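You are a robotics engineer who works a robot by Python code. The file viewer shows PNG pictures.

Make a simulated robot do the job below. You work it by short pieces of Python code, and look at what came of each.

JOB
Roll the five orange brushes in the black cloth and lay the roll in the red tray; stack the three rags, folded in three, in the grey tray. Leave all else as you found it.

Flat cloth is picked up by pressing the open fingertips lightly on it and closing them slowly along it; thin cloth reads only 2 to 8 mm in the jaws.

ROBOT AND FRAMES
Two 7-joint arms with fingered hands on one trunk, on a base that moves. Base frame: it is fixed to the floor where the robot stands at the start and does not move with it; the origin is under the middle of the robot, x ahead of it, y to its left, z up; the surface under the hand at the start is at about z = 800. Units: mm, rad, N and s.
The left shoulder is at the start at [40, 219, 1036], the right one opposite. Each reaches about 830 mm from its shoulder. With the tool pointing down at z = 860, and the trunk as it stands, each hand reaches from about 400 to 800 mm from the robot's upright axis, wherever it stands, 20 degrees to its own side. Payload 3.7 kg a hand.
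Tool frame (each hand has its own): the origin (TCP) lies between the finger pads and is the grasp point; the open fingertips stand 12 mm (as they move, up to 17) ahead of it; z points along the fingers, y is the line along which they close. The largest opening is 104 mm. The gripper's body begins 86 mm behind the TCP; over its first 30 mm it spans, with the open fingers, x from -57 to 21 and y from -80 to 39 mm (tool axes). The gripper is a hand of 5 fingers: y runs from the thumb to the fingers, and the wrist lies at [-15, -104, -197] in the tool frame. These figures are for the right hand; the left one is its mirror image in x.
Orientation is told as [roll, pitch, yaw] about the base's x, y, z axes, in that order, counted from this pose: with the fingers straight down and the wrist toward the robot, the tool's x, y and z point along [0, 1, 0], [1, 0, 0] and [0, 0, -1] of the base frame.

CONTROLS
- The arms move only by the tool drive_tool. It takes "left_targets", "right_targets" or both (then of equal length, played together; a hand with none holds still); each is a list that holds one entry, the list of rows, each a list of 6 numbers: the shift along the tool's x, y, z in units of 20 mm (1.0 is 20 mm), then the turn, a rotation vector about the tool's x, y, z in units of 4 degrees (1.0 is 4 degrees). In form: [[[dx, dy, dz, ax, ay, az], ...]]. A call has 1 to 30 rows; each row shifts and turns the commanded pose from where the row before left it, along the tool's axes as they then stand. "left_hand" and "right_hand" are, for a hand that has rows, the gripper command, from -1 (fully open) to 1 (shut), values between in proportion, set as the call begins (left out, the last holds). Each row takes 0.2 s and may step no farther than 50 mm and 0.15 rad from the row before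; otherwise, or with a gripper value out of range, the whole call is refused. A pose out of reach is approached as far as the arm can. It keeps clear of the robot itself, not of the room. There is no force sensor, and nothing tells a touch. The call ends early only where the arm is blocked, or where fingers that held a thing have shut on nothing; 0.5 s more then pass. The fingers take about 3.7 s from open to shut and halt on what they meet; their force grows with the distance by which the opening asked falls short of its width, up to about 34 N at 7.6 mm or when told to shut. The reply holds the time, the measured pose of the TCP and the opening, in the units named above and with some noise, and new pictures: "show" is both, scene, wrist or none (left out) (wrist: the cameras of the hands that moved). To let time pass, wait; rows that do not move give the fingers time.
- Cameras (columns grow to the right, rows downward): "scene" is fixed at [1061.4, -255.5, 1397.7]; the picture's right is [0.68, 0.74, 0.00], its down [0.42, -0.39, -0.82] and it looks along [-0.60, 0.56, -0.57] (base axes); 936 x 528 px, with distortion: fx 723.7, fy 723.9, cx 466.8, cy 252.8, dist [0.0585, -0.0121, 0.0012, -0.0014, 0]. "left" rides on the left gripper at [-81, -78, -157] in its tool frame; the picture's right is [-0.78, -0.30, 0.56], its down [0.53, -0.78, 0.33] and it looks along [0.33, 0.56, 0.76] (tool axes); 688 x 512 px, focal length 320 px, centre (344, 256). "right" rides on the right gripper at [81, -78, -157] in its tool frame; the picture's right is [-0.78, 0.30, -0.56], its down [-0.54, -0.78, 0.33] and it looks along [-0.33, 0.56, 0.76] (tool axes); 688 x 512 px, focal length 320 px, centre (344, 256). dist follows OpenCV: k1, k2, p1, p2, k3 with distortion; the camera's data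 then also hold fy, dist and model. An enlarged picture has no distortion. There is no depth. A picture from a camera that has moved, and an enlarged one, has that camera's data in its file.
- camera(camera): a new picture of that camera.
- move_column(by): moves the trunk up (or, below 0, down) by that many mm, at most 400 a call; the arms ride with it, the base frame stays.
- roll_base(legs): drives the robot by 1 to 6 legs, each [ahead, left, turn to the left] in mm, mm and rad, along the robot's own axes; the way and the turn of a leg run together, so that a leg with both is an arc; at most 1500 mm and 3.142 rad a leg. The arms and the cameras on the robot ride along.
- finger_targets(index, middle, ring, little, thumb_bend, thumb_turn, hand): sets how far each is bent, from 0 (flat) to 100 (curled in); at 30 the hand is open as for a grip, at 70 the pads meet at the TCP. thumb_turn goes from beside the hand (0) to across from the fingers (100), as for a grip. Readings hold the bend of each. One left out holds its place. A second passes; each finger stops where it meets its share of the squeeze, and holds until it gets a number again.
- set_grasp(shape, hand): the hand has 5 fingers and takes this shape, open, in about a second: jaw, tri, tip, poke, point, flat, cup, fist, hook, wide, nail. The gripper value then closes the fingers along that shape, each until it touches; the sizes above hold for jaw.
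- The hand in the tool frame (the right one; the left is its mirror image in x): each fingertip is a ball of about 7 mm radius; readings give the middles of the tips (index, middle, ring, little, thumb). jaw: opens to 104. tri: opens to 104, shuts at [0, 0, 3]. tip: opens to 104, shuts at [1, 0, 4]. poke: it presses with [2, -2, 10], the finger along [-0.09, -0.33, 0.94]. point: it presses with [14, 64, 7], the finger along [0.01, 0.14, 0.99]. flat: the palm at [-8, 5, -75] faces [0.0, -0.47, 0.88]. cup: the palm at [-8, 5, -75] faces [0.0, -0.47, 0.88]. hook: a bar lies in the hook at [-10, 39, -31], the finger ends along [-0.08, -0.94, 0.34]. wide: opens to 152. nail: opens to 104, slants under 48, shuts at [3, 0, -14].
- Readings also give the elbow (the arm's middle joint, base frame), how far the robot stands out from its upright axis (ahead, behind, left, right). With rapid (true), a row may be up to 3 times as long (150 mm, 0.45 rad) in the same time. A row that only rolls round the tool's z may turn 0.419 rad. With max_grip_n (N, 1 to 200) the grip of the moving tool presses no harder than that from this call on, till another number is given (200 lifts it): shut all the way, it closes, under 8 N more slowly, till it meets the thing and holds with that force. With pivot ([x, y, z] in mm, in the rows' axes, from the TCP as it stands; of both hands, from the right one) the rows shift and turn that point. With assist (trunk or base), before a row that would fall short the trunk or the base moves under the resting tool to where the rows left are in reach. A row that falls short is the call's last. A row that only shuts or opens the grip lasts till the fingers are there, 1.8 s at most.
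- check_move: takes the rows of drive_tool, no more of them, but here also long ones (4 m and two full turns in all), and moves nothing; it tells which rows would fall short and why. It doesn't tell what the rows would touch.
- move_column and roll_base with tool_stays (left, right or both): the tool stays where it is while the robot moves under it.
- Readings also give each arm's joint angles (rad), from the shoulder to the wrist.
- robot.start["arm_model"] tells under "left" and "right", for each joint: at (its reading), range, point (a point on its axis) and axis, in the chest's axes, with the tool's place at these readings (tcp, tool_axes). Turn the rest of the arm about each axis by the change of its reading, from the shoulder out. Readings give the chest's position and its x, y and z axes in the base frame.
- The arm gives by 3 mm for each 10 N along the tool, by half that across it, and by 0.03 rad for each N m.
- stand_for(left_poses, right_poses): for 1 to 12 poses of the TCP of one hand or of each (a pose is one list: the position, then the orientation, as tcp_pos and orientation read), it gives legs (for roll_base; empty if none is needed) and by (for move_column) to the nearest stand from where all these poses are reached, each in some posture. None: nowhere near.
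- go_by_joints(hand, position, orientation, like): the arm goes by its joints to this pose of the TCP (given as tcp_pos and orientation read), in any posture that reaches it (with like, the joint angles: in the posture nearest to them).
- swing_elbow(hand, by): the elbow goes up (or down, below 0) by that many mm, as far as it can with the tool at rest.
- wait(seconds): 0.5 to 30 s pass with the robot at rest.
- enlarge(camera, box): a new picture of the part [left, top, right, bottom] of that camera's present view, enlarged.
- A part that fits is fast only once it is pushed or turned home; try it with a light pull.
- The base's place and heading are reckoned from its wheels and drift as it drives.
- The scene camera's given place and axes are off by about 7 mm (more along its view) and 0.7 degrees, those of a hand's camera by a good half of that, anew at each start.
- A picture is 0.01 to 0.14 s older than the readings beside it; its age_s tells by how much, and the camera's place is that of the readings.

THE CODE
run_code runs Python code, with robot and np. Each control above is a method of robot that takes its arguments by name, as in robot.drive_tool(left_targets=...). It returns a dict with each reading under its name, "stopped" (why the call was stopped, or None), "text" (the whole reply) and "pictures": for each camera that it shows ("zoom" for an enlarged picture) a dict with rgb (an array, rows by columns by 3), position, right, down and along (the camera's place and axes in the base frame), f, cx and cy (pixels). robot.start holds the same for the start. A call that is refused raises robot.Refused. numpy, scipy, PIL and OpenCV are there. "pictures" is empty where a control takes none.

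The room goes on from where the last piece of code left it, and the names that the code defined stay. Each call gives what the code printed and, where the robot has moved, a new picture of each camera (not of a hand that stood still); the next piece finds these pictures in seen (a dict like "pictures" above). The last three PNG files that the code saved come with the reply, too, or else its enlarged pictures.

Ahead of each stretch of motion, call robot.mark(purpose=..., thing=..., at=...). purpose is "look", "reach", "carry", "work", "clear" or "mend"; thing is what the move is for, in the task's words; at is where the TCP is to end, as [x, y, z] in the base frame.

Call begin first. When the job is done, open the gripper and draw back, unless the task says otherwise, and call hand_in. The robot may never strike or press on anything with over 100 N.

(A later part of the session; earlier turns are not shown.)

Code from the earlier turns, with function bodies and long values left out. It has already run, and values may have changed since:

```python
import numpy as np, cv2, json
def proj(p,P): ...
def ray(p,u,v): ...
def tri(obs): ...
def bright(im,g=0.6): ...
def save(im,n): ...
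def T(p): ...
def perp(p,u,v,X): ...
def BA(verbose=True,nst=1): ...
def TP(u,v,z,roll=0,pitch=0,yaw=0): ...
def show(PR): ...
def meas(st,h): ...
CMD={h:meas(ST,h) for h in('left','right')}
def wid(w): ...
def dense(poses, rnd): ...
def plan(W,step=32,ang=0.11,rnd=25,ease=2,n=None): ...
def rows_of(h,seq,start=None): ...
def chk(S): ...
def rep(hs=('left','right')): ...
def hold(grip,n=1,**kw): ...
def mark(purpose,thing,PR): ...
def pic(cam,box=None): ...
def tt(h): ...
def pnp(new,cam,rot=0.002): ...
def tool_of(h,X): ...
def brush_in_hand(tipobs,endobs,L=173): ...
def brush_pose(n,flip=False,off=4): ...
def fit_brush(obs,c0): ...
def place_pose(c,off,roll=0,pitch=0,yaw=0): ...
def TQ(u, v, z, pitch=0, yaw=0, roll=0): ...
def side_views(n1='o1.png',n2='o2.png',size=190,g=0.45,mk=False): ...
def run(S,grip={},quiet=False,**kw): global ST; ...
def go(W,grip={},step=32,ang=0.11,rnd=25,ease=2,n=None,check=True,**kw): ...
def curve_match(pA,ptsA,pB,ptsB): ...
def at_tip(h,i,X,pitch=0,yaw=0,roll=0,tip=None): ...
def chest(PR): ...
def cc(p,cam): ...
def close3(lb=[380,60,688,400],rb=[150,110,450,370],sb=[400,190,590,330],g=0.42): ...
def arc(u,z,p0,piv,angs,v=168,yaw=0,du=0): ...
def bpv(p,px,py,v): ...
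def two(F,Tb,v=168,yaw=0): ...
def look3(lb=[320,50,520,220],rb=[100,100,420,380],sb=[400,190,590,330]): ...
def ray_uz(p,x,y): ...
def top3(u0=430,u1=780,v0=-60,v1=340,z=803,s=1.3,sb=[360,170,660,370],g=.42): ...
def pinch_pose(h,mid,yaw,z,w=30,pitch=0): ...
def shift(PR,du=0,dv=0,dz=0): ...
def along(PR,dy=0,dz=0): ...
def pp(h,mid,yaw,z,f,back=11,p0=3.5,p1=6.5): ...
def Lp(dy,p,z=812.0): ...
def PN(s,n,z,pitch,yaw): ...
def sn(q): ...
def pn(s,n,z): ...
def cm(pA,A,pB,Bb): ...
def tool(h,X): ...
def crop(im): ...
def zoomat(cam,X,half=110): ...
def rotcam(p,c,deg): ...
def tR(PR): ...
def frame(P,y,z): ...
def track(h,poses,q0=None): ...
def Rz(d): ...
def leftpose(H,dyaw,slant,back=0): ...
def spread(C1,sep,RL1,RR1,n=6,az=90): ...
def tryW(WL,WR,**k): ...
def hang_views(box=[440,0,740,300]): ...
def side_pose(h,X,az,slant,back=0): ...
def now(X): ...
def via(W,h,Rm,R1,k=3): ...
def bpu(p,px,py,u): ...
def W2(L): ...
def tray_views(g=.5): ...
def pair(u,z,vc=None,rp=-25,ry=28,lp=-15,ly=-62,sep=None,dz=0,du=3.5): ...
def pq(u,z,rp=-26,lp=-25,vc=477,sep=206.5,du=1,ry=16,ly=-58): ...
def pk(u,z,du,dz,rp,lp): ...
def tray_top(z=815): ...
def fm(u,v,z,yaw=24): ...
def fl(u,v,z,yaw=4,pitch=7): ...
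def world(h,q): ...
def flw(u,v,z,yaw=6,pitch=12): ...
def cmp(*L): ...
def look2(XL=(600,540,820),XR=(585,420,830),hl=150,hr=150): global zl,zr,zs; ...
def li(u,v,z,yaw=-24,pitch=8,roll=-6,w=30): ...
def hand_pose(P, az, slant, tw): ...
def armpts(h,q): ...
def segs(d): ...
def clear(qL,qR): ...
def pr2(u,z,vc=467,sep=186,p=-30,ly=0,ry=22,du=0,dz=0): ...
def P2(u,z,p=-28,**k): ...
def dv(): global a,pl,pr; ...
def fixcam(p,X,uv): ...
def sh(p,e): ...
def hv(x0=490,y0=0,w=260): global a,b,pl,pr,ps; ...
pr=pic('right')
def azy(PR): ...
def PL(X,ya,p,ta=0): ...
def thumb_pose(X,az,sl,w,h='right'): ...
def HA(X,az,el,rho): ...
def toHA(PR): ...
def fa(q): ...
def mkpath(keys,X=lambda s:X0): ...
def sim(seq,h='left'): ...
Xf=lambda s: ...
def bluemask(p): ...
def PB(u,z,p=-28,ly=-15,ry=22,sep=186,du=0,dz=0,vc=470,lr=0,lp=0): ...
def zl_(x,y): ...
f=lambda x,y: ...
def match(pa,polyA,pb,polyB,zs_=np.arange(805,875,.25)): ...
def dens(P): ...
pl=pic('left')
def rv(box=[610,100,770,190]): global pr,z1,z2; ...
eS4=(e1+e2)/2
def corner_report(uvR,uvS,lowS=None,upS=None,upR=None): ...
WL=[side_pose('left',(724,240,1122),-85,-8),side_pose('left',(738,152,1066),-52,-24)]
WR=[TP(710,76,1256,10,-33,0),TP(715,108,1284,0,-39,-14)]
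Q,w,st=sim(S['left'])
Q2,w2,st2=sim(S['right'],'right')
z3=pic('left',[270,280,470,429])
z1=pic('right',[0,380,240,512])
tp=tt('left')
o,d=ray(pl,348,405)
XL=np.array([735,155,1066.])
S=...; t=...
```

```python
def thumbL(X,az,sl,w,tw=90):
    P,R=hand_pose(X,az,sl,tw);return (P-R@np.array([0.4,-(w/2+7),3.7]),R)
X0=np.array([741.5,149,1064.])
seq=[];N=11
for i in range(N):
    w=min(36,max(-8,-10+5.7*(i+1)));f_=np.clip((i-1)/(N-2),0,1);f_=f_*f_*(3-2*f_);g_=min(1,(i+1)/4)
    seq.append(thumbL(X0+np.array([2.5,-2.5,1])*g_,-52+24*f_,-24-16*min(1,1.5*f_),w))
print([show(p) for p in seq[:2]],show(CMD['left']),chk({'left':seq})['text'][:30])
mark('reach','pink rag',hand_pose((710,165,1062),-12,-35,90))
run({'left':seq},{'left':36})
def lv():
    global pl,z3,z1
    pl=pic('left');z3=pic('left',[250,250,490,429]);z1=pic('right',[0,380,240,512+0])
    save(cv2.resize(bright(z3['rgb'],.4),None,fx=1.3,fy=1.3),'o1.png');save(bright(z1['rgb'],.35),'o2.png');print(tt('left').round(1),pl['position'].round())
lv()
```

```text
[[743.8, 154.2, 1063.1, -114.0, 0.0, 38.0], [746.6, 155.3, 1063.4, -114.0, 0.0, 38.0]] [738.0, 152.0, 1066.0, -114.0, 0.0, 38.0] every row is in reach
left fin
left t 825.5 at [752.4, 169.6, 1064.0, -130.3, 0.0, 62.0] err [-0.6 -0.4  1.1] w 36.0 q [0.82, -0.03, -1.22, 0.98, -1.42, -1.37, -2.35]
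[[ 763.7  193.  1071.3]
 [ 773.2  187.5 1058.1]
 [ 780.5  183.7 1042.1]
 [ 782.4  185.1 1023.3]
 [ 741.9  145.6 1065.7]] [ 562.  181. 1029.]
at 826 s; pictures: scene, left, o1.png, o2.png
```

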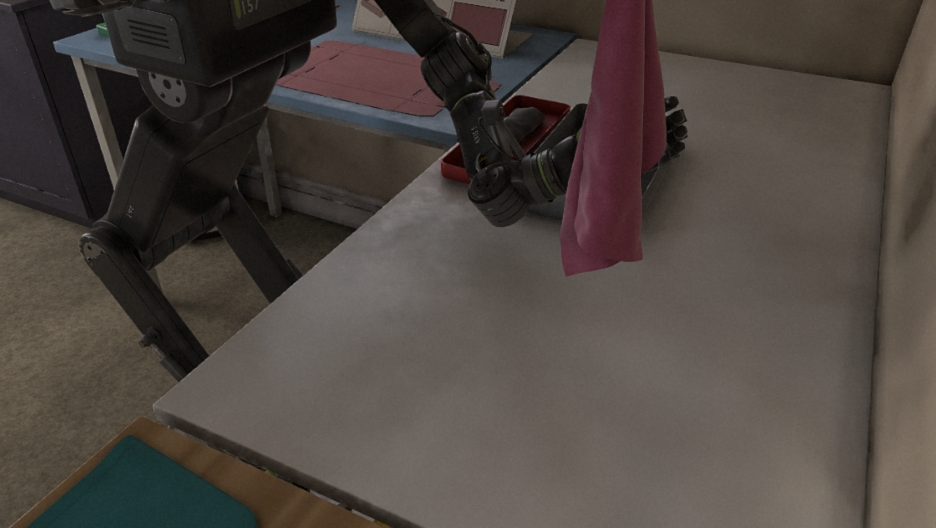

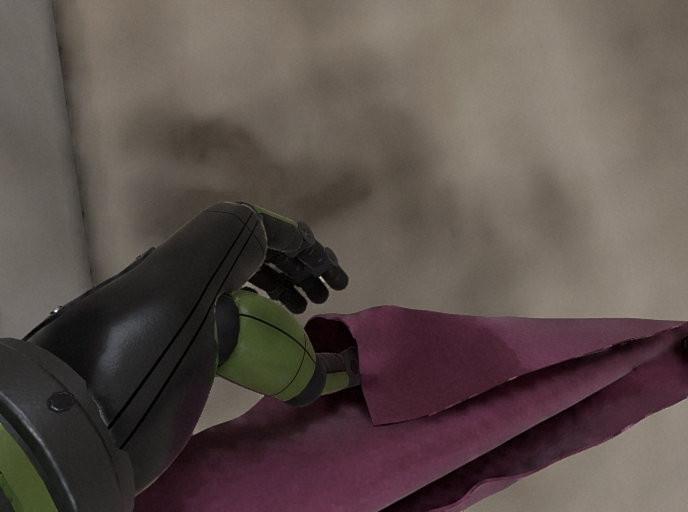

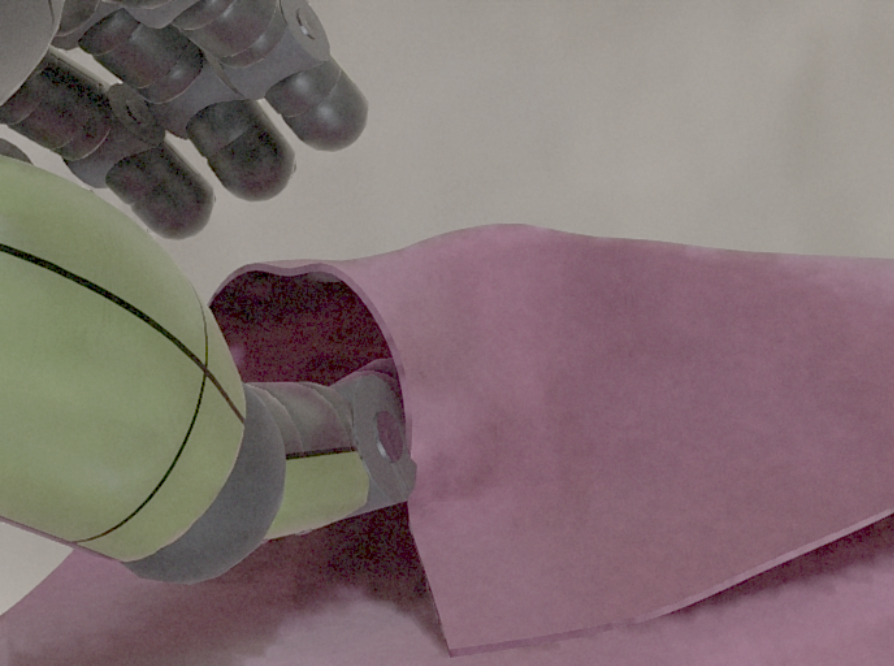

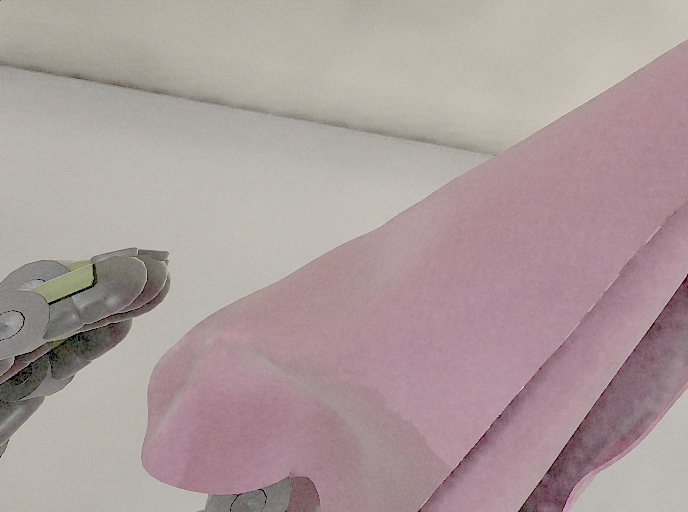

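```python
WL=[thumbL((736,152,1065),-18,-40,36),thumbL((729,161,1065),-10,-39,36)]
WR=[PL((715,108,1284),-32,39,-32),PL((715,106,1284),-48,39,-48)]
S,t=tryW(WL,WR,ang=.08);print(len(S['left']),t)
Q,w,st=sim(S['left']);Q2,w2,st2=sim(S['right'],'right');print(w,st,Q[-1].round(2),Q2[-1].round(2),min(clear(a_,b_)[0] for a_,b_ in zip(Q[::2],Q2[::2])),armpts('left',Q[-1]))
assert t.startswith('every')
go({'left':WL,'right':WR},ang=.08)
lv();save(bright(pic('right')['rgb'],.4),'o2.png')
```

```text
10 every row is in reach
0.0007943223143316128 0.03303420868957074 [ 0.79 -0.14 -1.16  0.9  -1.43 -1.61 -2.54] [ 2.13 -0.05 -1.8   1.17  0.87 -1.98  1.67] (308, 'hand', 'hand') {'sh': array([ 161.85521618,  393.59653701, 1197.60065691]), 'el': array([389.34388536, 331.95081554, 984.36457554]), 'wr': array([570.55434473, 108.19423225, 927.27090894]), 'pal': array([ 673.26109312,  175.909867  , 1018.93313096]), 'tcp': array([ 730.31461866,  186.16040675, 1062.98514515]), 'cam': array([ 546.39563226,  139.38153514, 1027.13500423])}
left t 828.9 at [729.2, 185.8, 1063.6, -129.5, 0.4, 80.0] err [-1.  -0.4  0.6] w 36.0 q [0.91, -0.11, -1.41, 0.89, -1.17, -1.74, -2.5]
right t 828.9 at [712.9, 104.8, 1285.2, 0.1, -38.9, -48.2] err [-2.1 -1.2  1.2] w 0.0 q [2.08, -0.02, -1.72, 1.19, 0.78, -2.02, 1.64]
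[[ 732.9  211.6 1070.7]
 [ 743.4  209.2 1057.3]
 [ 751.3  207.7 1041.2]
 [ 752.4  209.6 1022.4]
 [ 726.7  159.7 1065.5]] [ 544.  138. 1032.]
at 831 s; pictures: scene, right, left, o1.png, o2.png
```

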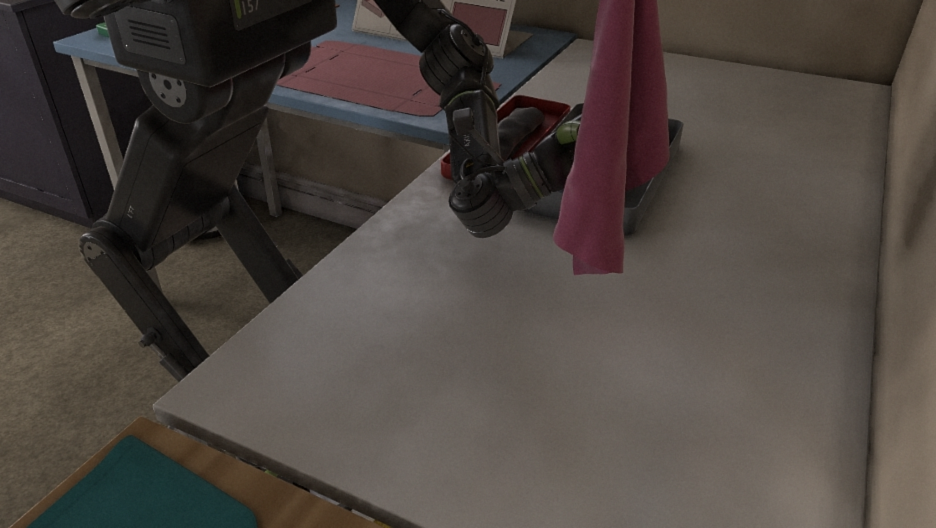

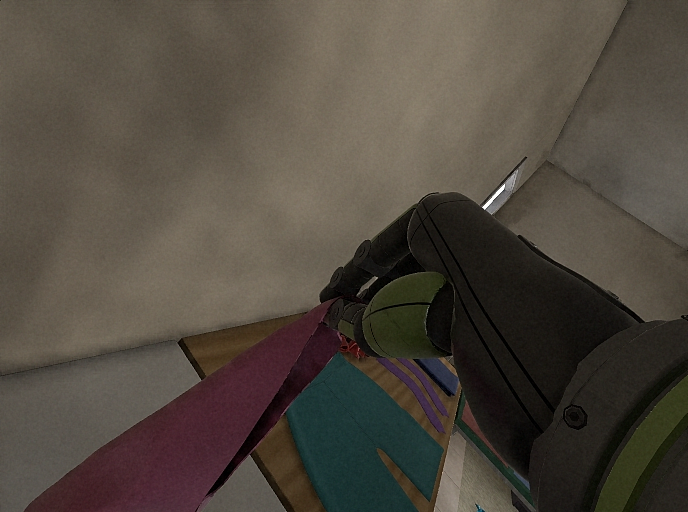

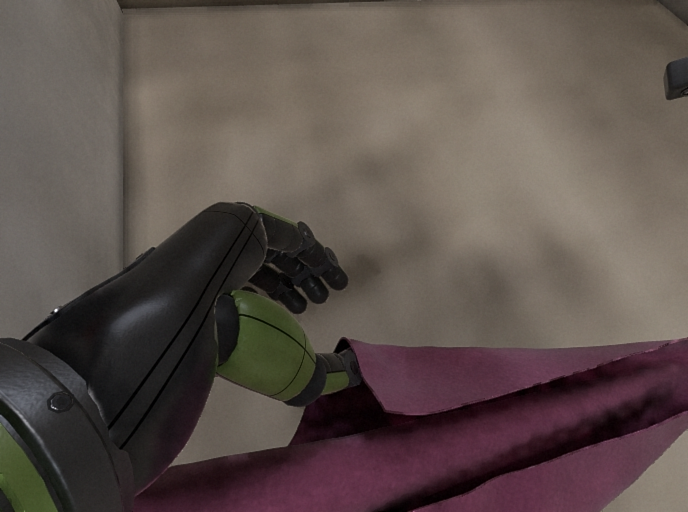

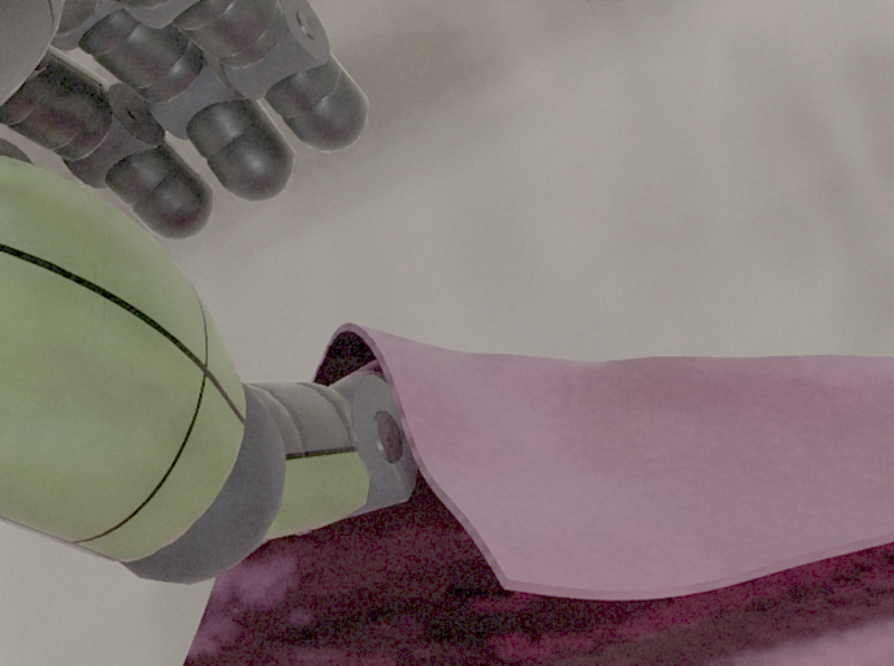

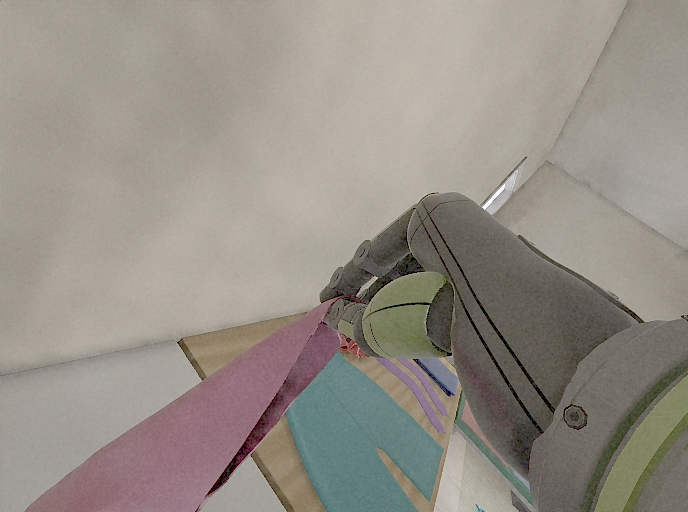

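```python
W=[thumbL((725,172,1063),-10,-33,36,72),thumbL((720,182,1063),-10,-27,36,56)]
S=plan({'left':W},ang=.08,step=10);Q,w,st=sim(S['left']);print(w,Q[-1].round(2),armpts('left',Q[-1])['wr'],chk(S)['text'][:150])
go({'left':W},ang=.08,step=10)
lv();save(bright(pic('scene',[540,0,740,113+60])['rgb'],.4),'o2.png')
```

```text
0.04882933144869643 [ 1.14  0.01 -1.9   1.01 -0.87 -1.98 -2.97] [571.59160409 152.34079686 913.90665805] every row is in reach
left fingertips at the last pose, as now bent (base frame): [[591.0, 452.0, 1094.0], [596.0, 463.0, 1081.0], [597.0, 472.0, 1067
left t 833.4 at [715.1, 204.0, 1073.9, -122.3, -28.4, 96.8] err [ 1.2  0.1 -0.2] w 36.0 q [1.14, 0.02, -1.88, 1.08, -0.89, -2.01, -3.02]
[[ 712.9  223.3 1092.8]
 [ 721.1  230.9 1079.7]
 [ 726.   239.6 1064.8]
 [ 723.1  250.2 1049.3]
 [ 720.2  180.8 1062.7]] [ 547.  120. 1027.]
at 834 s; pictures: scene, left, o1.png, o2.png
```

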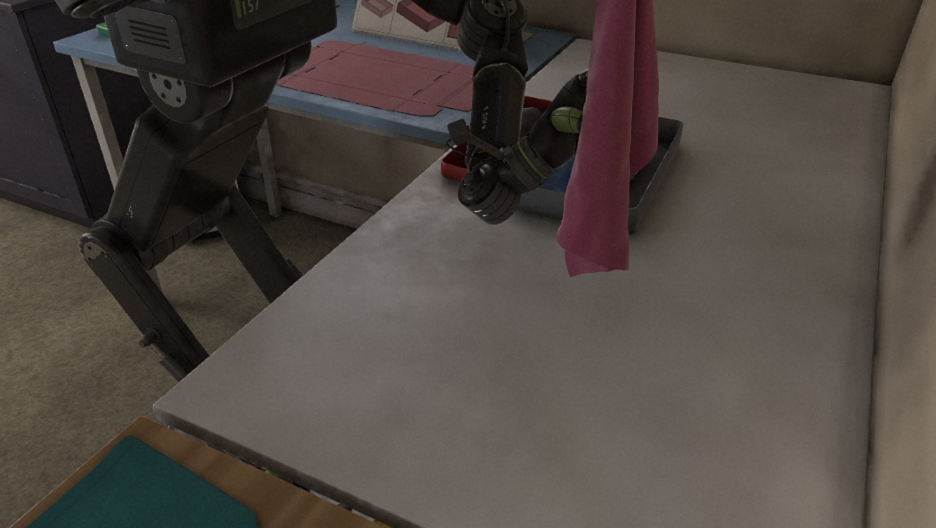

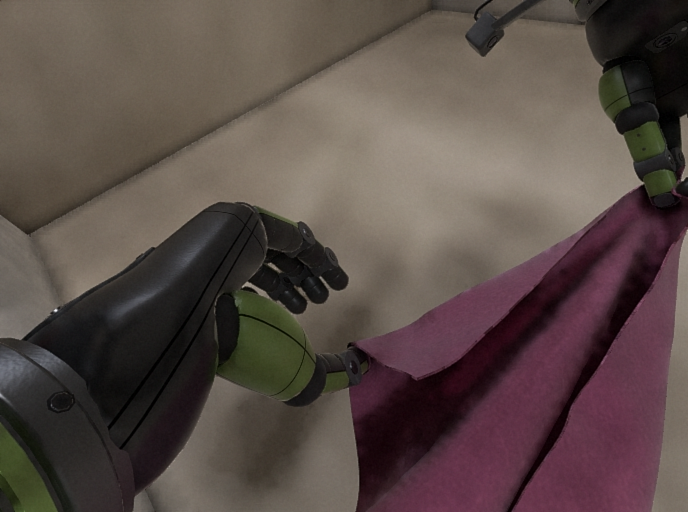

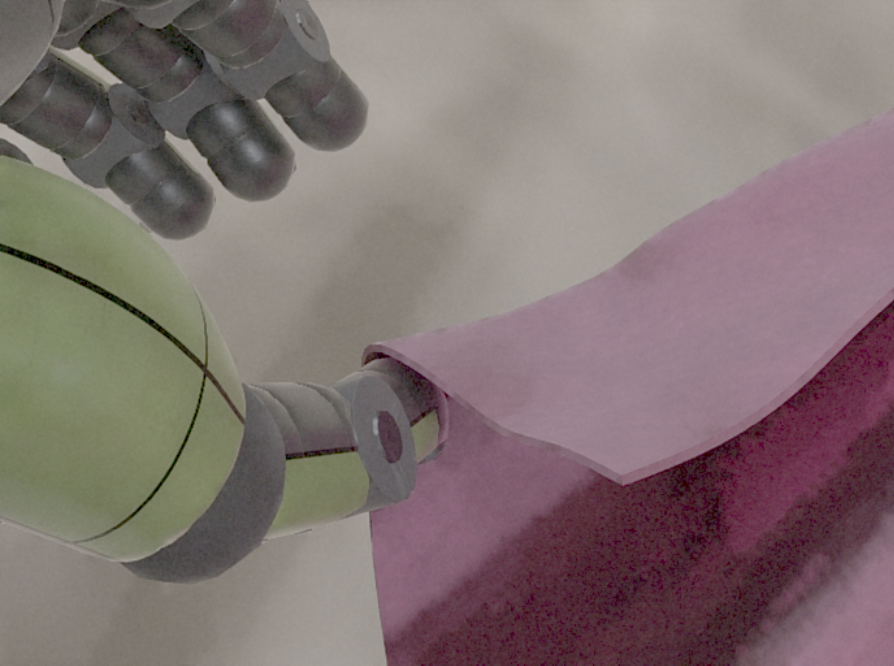

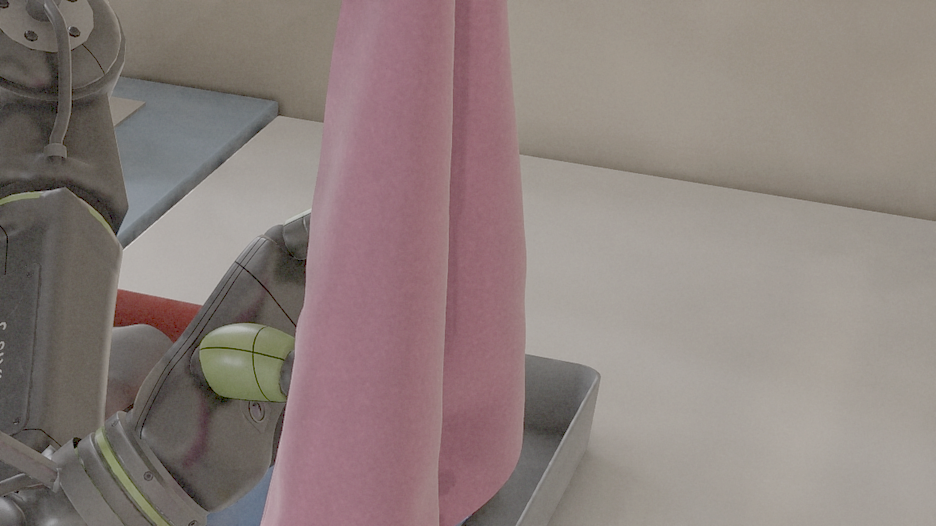

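```python
zA=z3
W=[thumbL((724,168,1058),-14,-31,36,74),thumbL((727,150,1050),-20,-32,36,90)]
S=plan({'left':W},ang=.09,step=10);Q,w,st=sim(S['left']);print(w,Q[-1].round(2),chk(S)['text'][:150])
go({'left':W},ang=.09,step=10)
lv()
```

```text
0.03341841599977591 [ 1.05  0.02 -1.71  1.13 -0.83 -1.74 -2.48] every row is in reach
left fingertips at the last pose, as now bent (base frame): [[630.0, 439.0, 1056.0], [639.0, 439.0, 1042.0], [645.0, 439.0, 1025
left t 836.0 at [732.6, 173.2, 1049.0, -122.9, 1.2, 69.3] err [ 0.2 -1.5  0.6] w 36.0 q [1.06, 0.01, -1.72, 1.12, -0.83, -1.74, -2.45]
[[ 741.8  197.6 1055.8]
 [ 750.2  193.7 1041.3]
 [ 755.7  191.3 1024.4]
 [ 755.   193.5 1005.5]
 [ 725.5  148.  1051. ]] [ 539.  162. 1038.]
at 836 s; pictures: scene, left, o1.png, o2.png
```

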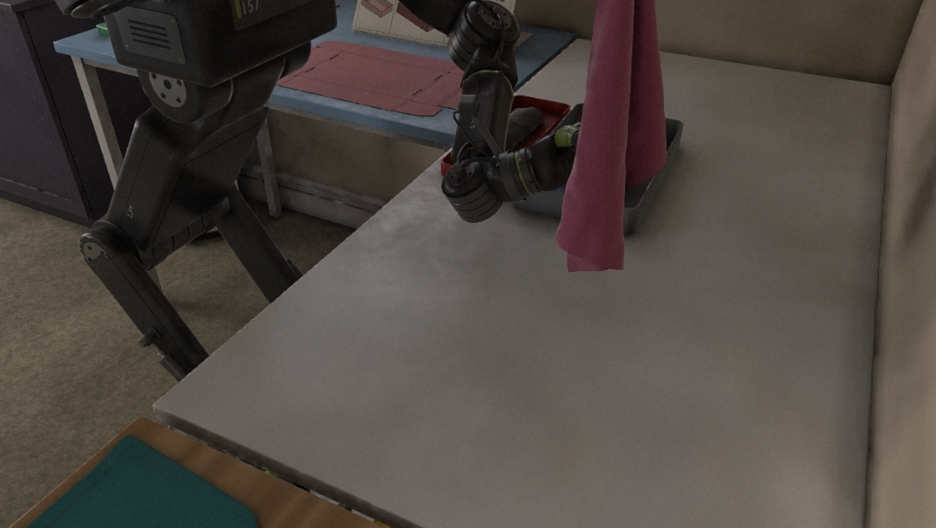

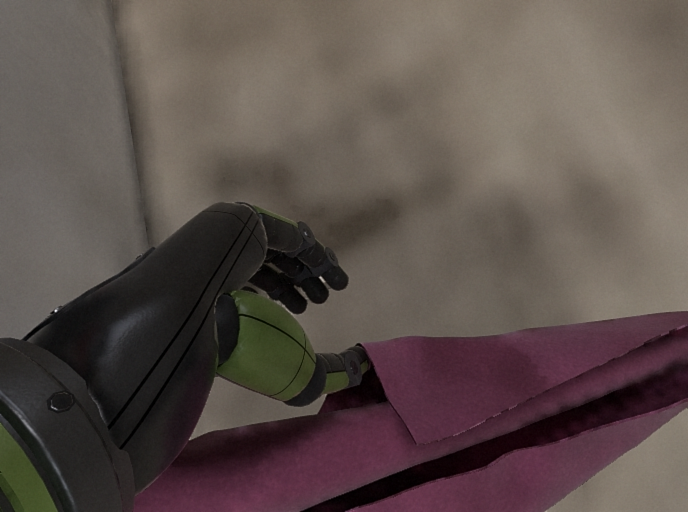

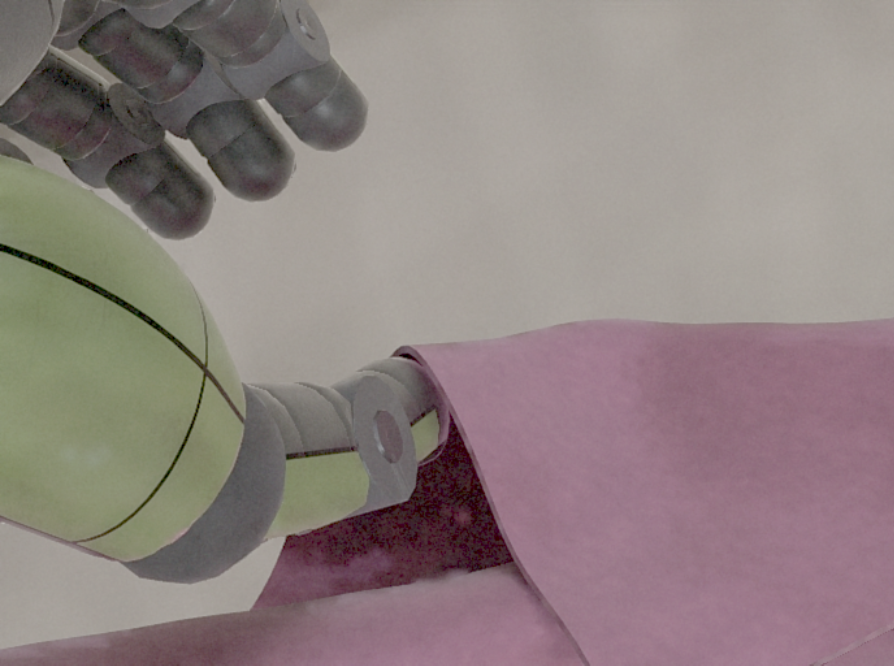

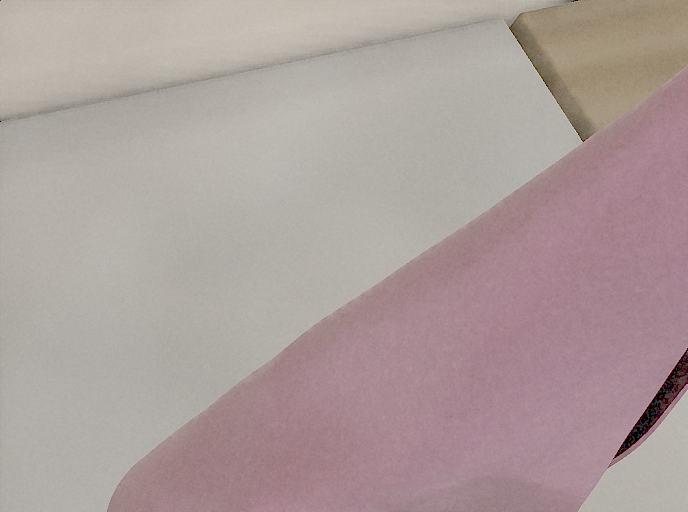

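```python
z3=pic('left',[300,310,500,459+10]);save(cv2.resize(bright(z3['rgb'],.4),None,fx=1.3,fy=1.3),'o1.png')
s1=pic('scene',[520,60,720,173]);save(bright(s1['rgb'],.4),'o2.png')
for nm,uv in dict(corner=(417,444),mid=(388,402),near=(372,365),top=(361,344),sh1=(470,428),sh2=(550,392)).items():
    o,d=ray(pl,*uv);print(nm,[np.round(o+d*(u-o[0])/d[0]).tolist() for u in (670,685,700,715,730)])
print(tt('right')[4])
```

```text
corner [[670.0, 118.0, 1061.0], [685.0, 113.0, 1063.0], [700.0, 108.0, 1066.0], [715.0, 103.0, 1069.0], [730.0, 98.0, 1071.0]]
mid [[670.0, 134.0, 1055.0], [685.0, 131.0, 1057.0], [700.0, 128.0, 1059.0], [715.0, 125.0, 1061.0], [730.0, 122.0, 1063.0]]
near [[670.0, 149.0, 1053.0], [685.0, 147.0, 1055.0], [700.0, 146.0, 1057.0], [715.0, 145.0, 1058.0], [730.0, 143.0, 1060.0]]
top [[670.0, 158.0, 1051.0], [685.0, 157.0, 1053.0], [700.0, 157.0, 1054.0], [715.0, 156.0, 1056.0], [730.0, 156.0, 1057.0]]
sh1 [[670.0, 117.0, 1082.0], [685.0, 112.0, 1087.0], [700.0, 107.0, 1092.0], [715.0, 102.0, 1097.0], [730.0, 96.0, 1102.0]]
sh2 [[670.0, 119.0, 1117.0], [685.0, 114.0, 1126.0], [700.0, 110.0, 1136.0], [715.0, 105.0, 1145.0], [730.0, 100.0, 1154.0]]
[ 713.10767824  105.21601754 1283.32001524]
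at 836 s; pictures: o1.png, o2.png
```

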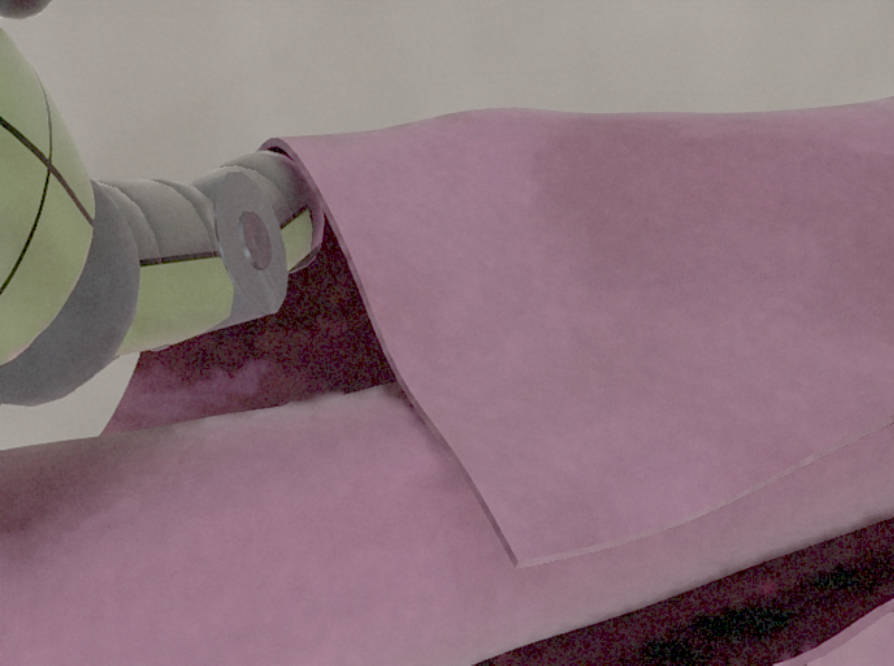

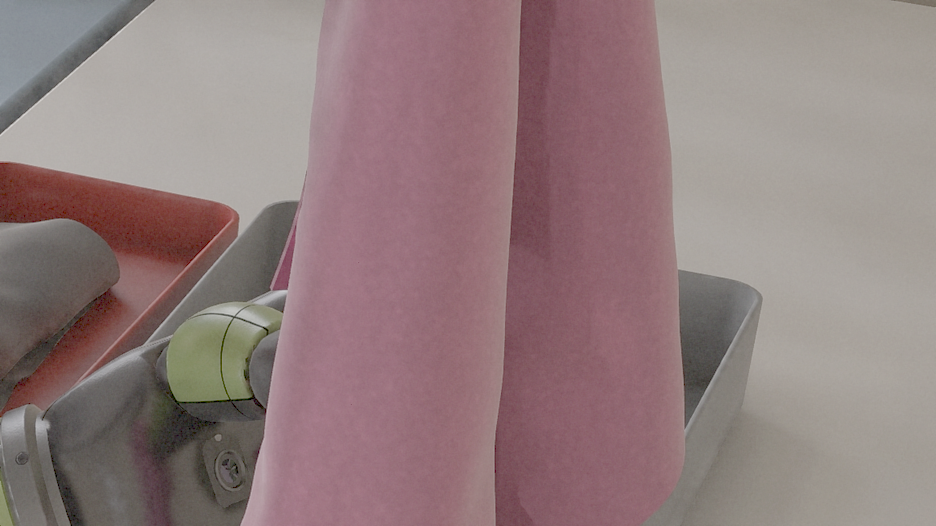

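```python
K=tri([(z3,517/1.3,565/1.3),(sh(s1,eS4),271,289)]);print(K)
print(proj(sh(s1,eS4),[tt('left')[4],K[0]]))
match(sh(s1,eS4),[(283,255),(296,210),(305,172)],z3,[(x/1.3,y/1.3) for x,y in [(517,565),(600,550),(700,517),(800,467),(893,420)]],zs_=np.arange(1040,1140,.1))
```

```text
(array([ 677.6901885 ,  115.85430694, 1063.8277547 ]), [2.1, 2.1])
[[497.09991331 336.99643762]
 [269.06342712 297.86915668]]
[283 255] [[681.0, 112.0, 1077.0]]
[296 210] [[683.0, 112.0, 1088.0]]
[305 172] [[684.0, 113.0, 1098.0]]
at 836 s; pictures: none, as the robot has not moved
```

```python
for az,sl,tw in [(-4,-10,90),(-10,-10,90),(-16,-10,90),(-4,-25,100),(-10,-25,105),(-16,-25,110),(-10,-25,120),(-4,-25,120),(-16,-35,120)]:
    W=[thumbL((700,144,1038),-20,-28,32,92),thumbL((664,128,1040),az-6,(sl-25)/2,32,(tw+90)/2),thumbL((655,98,1066),az-3,sl,32,tw),thumbL((668,93,1076),az,sl,32,tw),thumbL((699,116,1076),az,sl,32,tw)]
    S=plan({'left':W},step=20);Q,w,st=sim(S['left']);print(az,sl,tw,azy(W[-1]),round(w,2),Q[-1].round(2),chk(S)['text'][:130].replace('\n',' '))
```

```text
-4 -10 90 86 0.1 [ 1.11 -0.13 -1.58  1.24 -0.57 -1.98 -2.97] left hand would fall short: row 7, 8 (row 7: joint 6, 7 at its end (1 is at the shoulder); short by 12.0 mm and 0.035 rad; another
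-10 -10 90 80 0.06 [ 1.15 -0.05 -1.64  1.39 -0.51 -1.98 -2.97] every row is in reach left fingertips at the last pose, as now bent (base frame): [[608.0, 396.0, 1083.0], [611.0, 396.0, 1066.0],
-16 -10 90 74 0.0 [ 1.17  0.02 -1.66  1.48 -0.5  -1.9  -2.95] every row is in reach left fingertips at the last pose, as now bent (base frame): [[613.0, 396.0, 1083.0], [616.0, 396.0, 1066.0],
-4 -25 100 82 0.0 [ 0.98 -0.16 -1.48  1.14 -0.84 -1.9  -2.74] every row is in reach left fingertips at the last pose, as now bent (base frame): [[605.0, 395.0, 1075.0], [613.0, 394.0, 1060.0],
-10 -25 105 74 0.0 [ 1.05 -0.08 -1.57  1.28 -0.69 -1.87 -2.62] every row is in reach left fingertips at the last pose, as now bent (base frame): [[612.0, 396.0, 1071.0], [619.0, 393.0, 1057.0],
-16 -25 110 65 0.0 [ 1.05  0.   -1.57  1.41 -0.66 -1.76 -2.55] every row is in reach left fingertips at the last pose, as now bent (base frame): [[619.0, 396.0, 1067.0], [626.0, 390.0, 1053.0],
-10 -25 120 66 0.0 [ 1.01 -0.05 -1.49  1.38 -0.63 -1.78 -2.48] every row is in reach left fingertips at the last pose, as now bent (base frame): [[618.0, 394.0, 1060.0], [625.0, 386.0, 1047.0],
-4 -25 120 72 0.0 [ 1.01 -0.12 -1.47  1.28 -0.65 -1.85 -2.48] every row is in reach left fingertips at the last pose, as now bent (base frame): [[613.0, 393.0, 1060.0], [621.0, 387.0, 1047.0],
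-16 -35 120 56 0.0 [ 1.02 -0.01 -1.57  1.33 -0.74 -1.68 -2.28] every row is in reach left fingertips at the last pose, as now bent (base frame): [[625.0, 393.0, 1062.0], [634.0, 385.0, 1050.0],
at 836 s; pictures: scene
```

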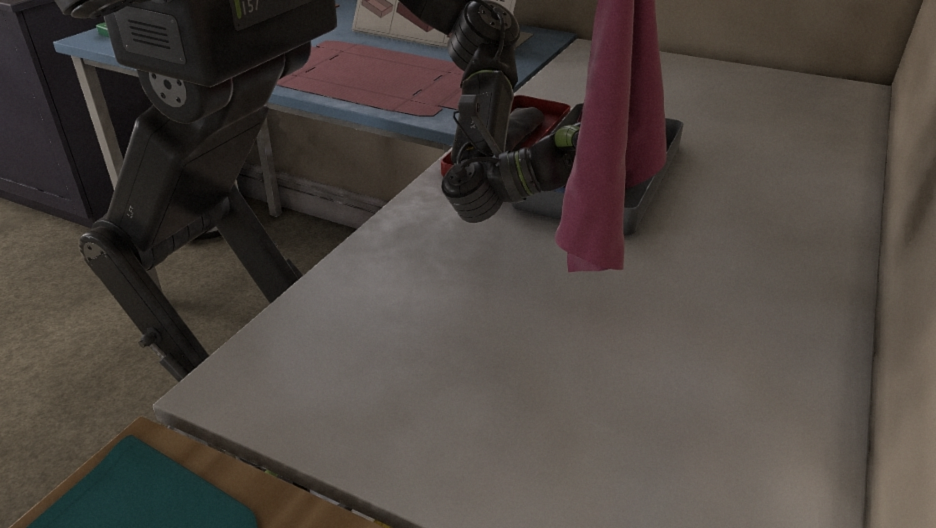

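```python
W=[thumbL((712,146,1038),-19,-30,32,92),thumbL((668,132,1040),-14,-25,32,95),thumbL((656,102,1068),-9,-22,32,97)]
S=plan({'left':W},step=18);print(chk(S)['text'][:30])
go({'left':W},{'left':32},step=18,rnd=15)
def lv():
    global pl,z3,s1
    pl=pic('left');z3=pic('left',[270,260,490,424]);s1=pic('scene',[530,70,650,138])
    save(cv2.resize(bright(z3['rgb'],.4),None,fx=1.3,fy=1.3),'o1.png');save(bright(s1['rgb'],.4),'o2.png');print(tt('left').round(1),pl['position'].round())
lv()
```

```text
every row is in reach
left fin
left t 838.1 at [656.9, 124.4, 1065.2, -112.8, 7.7, 77.5] err [-0.2 -0.6  0.8] w 30.4 q [0.96, -0.11, -1.56, 1.35, -0.83, -1.98, -2.83]
[[ 663.6  147.8 1068.6]
 [ 669.   143.4 1053.3]
 [ 671.6  141.9 1036.3]
 [ 666.2  142.  1018.1]
 [ 654.   101.3 1069. ]] [ 468.   88. 1094.]
at 838 s; pictures: scene, left, o1.png, o2.png
```

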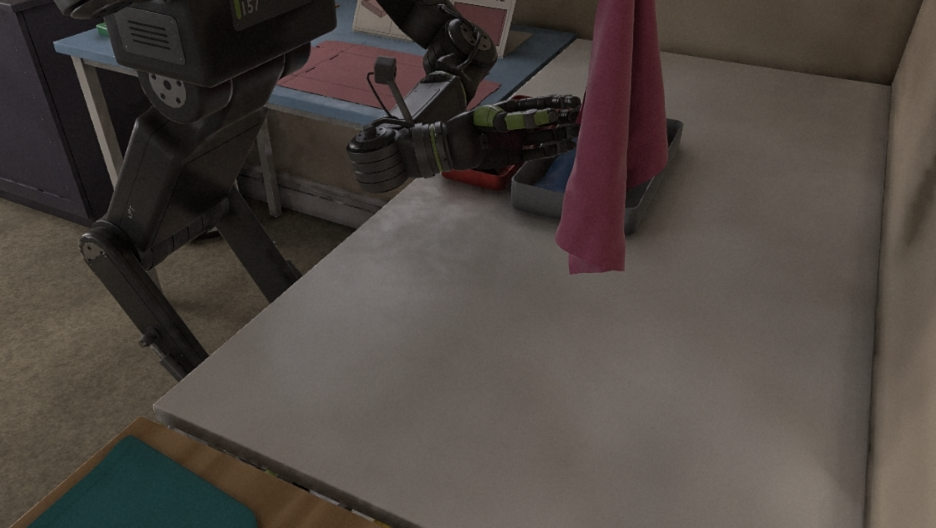

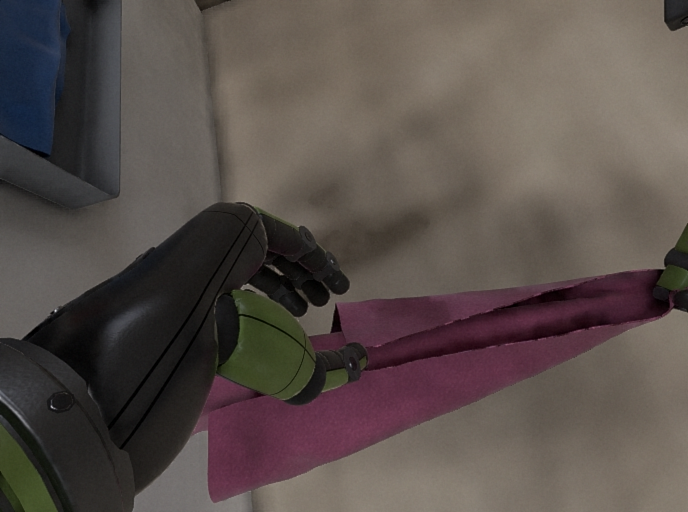

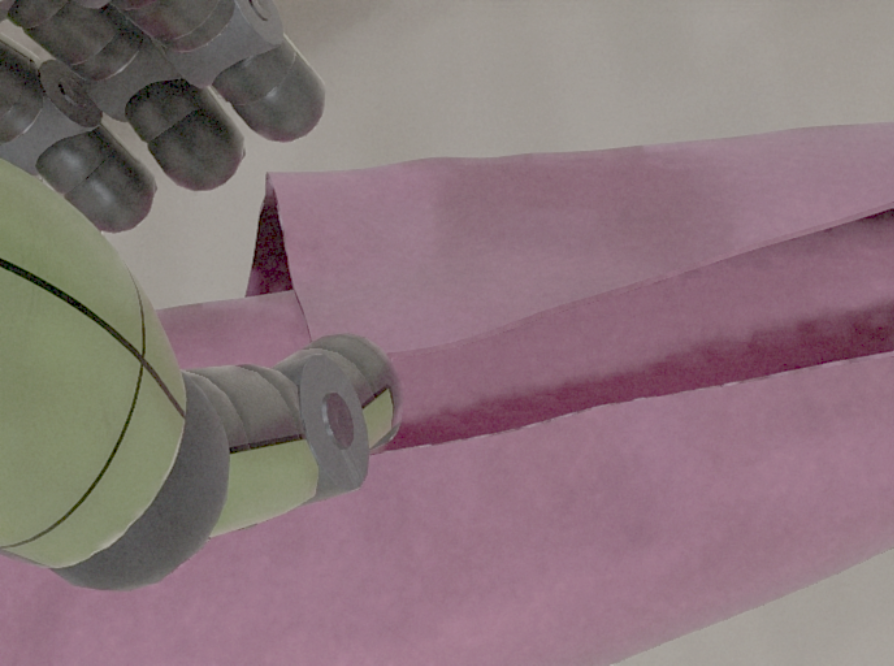

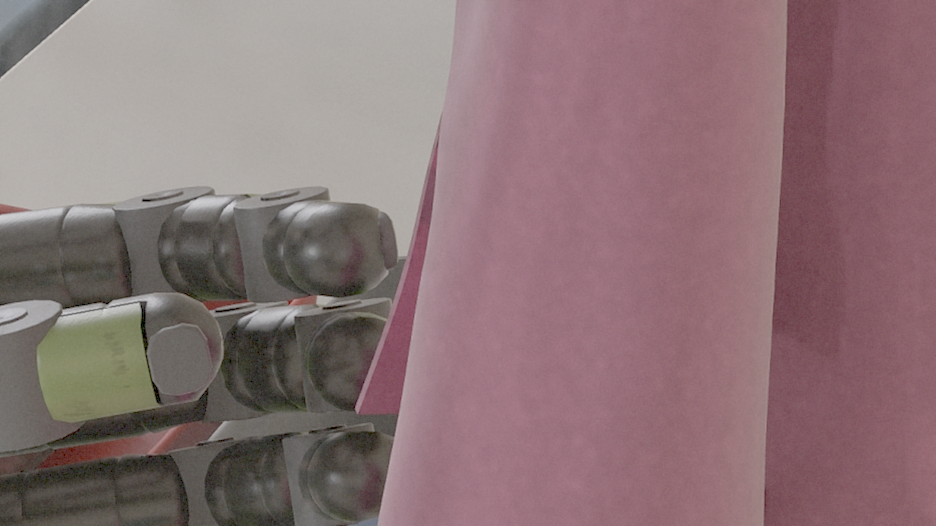

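```python
tp=tt('left');e1=fixcam(s1,tp[4],(176,347));e2=fixcam(s1,tp[0],(341,250));print(e1,e2);eS5=(e1+e2)/2
Z=sh(s1,eS5);print(proj(z3,tp)*1.3)
print(tri([(z3,316/1.3,362/1.3),(Z,356,413)]))
match(Z,[(375,360),(398,295),(418,215),(438,130)],z3,[(x/1.3,y/1.3) for x,y in [(316,362),(390,353),(450,346),(520,320),(600,295),(700,265),(800,235)]],zs_=np.arange(1040,1140,.1))
print('wing edge');match(Z,[(385,510),(405,380),(425,260),(440,130)],z3,[(x/1.3,y/1.3) for x,y in [(250,470),(390,450),(520,427),(600,405),(750,380),(890,352)]],zs_=np.arange(1020,1140,.1))
o,d=ray(z3,268/1.3,175/1.3);print([np.round(o+d*(u-o[0])/d[0]).tolist() for u in (720,735,750,765)])
o,d=ray(z3,294/1.3,292/1.3);print([np.round(o+d*(u-o[0])/d[0]).tolist() for u in (685,695,705)])
```

```text
[-2.45575467 -0.21535544  1.44556994] [-0.82414167  0.47504321  1.70907804]
[[275.62835078  95.01125008]
 [196.68208923 153.74870382]
 [103.20391103 191.79475794]
 [-14.4277784  213.35379978]
 [336.49692297 392.96774297]]
(array([ 680.43660992,  108.15900169, 1062.67806256]), [0.7, 0.7])
[375 360] [[682.0, 108.0, 1071.0]]
[398 295] [[685.0, 107.0, 1081.0]]
[418 215] [[687.0, 107.0, 1093.0]]
[438 130] [[688.0, 108.0, 1105.0]]
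wing edge
[385 510] [[690.0, 95.0, 1055.0]]
[405 380] [[692.0, 93.0, 1075.0]]
[425 260] [[693.0, 92.0, 1094.0]]
[440 130] [[693.0, 92.0, 1112.0]]
[[720.0, 149.0, 1056.0], [735.0, 153.0, 1054.0], [750.0, 157.0, 1052.0], [765.0, 160.0, 1049.0]]
[[685.0, 121.0, 1062.0], [695.0, 122.0, 1060.0], [705.0, 124.0, 1059.0]]
at 838 s; pictures: none, as the robot has not moved
```

```python
W=[thumbL((670,90,1073),-9,-22,30.4,97),thumbL((703,115,1074),-9,-22,30.4,97)]
S=plan({'left':W},step=10,rnd=6);print(chk(S)['text'][:130])
go({'left':W},step=10,rnd=6)
lv()
```

```text
every row is in reach
left fingertips at the last pose, as now bent (base frame): [[612.0, 393.0, 1076.0], [619.0, 391.0, 1060.0],
left t 840.1 at [703.7, 136.9, 1071.5, -112.9, 7.7, 77.4] err [-0.2 -0.4  1. ] w 30.4 q [1.0, -0.1, -1.51, 1.24, -0.79, -1.86, -2.78]
[[ 710.5  160.2 1074.9]
 [ 716.   155.7 1059.6]
 [ 718.5  154.2 1042.6]
 [ 713.2  154.4 1024.4]
 [ 700.8  113.7 1075.4]] [ 515.  101. 1100.]
at 841 s; pictures: scene, left, o1.png, o2.png
```

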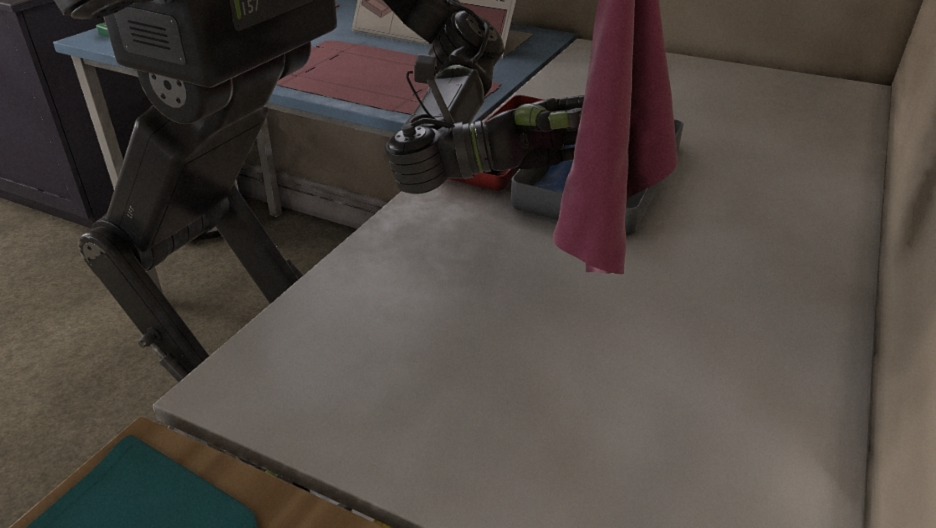

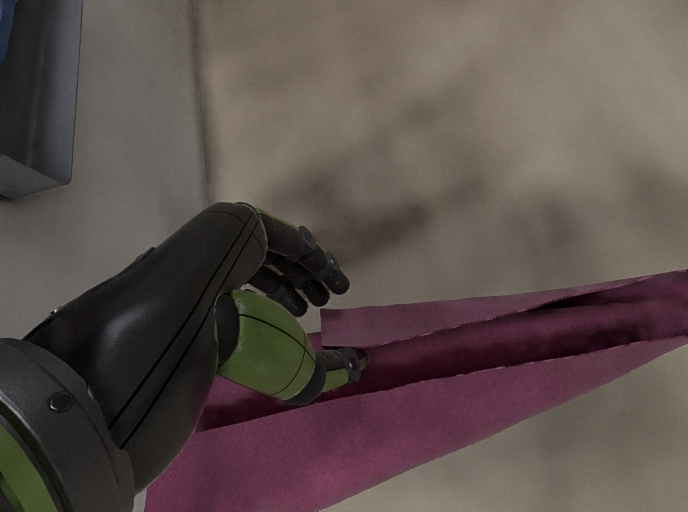

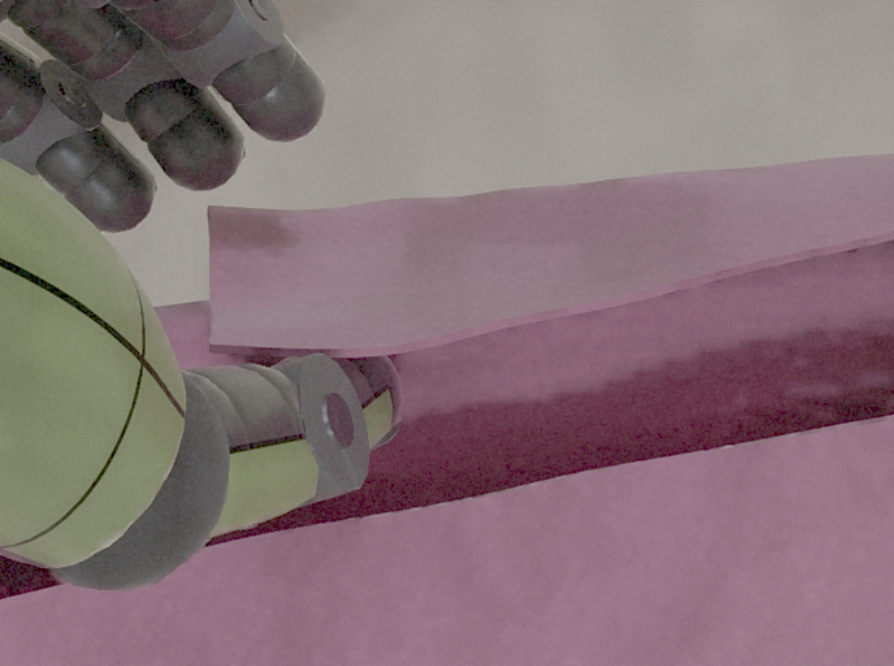

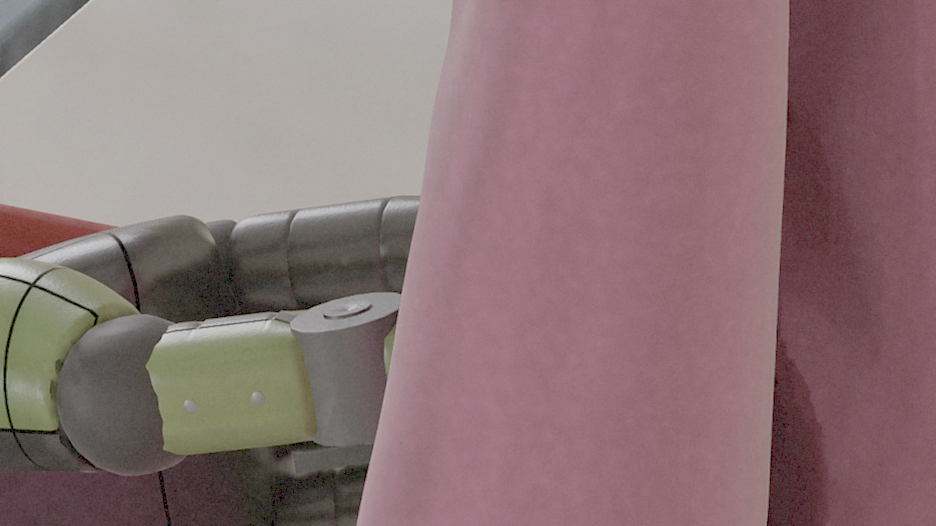

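```python
o,d=ray(z3,212/1.3,348/1.3);print([np.round(o+d*(z-o[2])/d[2],1).tolist() for z in (1064,1063,1062,1061)])
o,d=ray(z3,209/1.3,207/1.3);print([np.round(o+d*(z-o[2])/d[2],1).tolist() for z in (1056,1054,1052)])
o,d=ray(z3,350/1.3,353/1.3);print([np.round(o+d*(u-o[0])/d[0],1).tolist() for u in (688,692,696,700)])
print(bpv(sh(s1,eS5),385,400,112).round(1))
z5=pic('left',[310,325,390,385]);save(bright(z5['rgb'],.33),'o1.png')
```

```text
[[681.1, 121.0, 1064.0], [685.6, 121.5, 1063.0], [690.2, 122.1, 1062.0], [694.7, 122.7, 1061.0]]
[[736.5, 151.2, 1056.0], [746.5, 153.5, 1054.0], [756.4, 155.8, 1052.0]]
[[688.0, 117.0, 1080.2], [692.0, 117.3, 1079.7], [696.0, 117.7, 1079.2], [700.0, 118.1, 1078.7]]
[ 683.1  112.  1063. ]
at 841 s; pictures: o1.png
```

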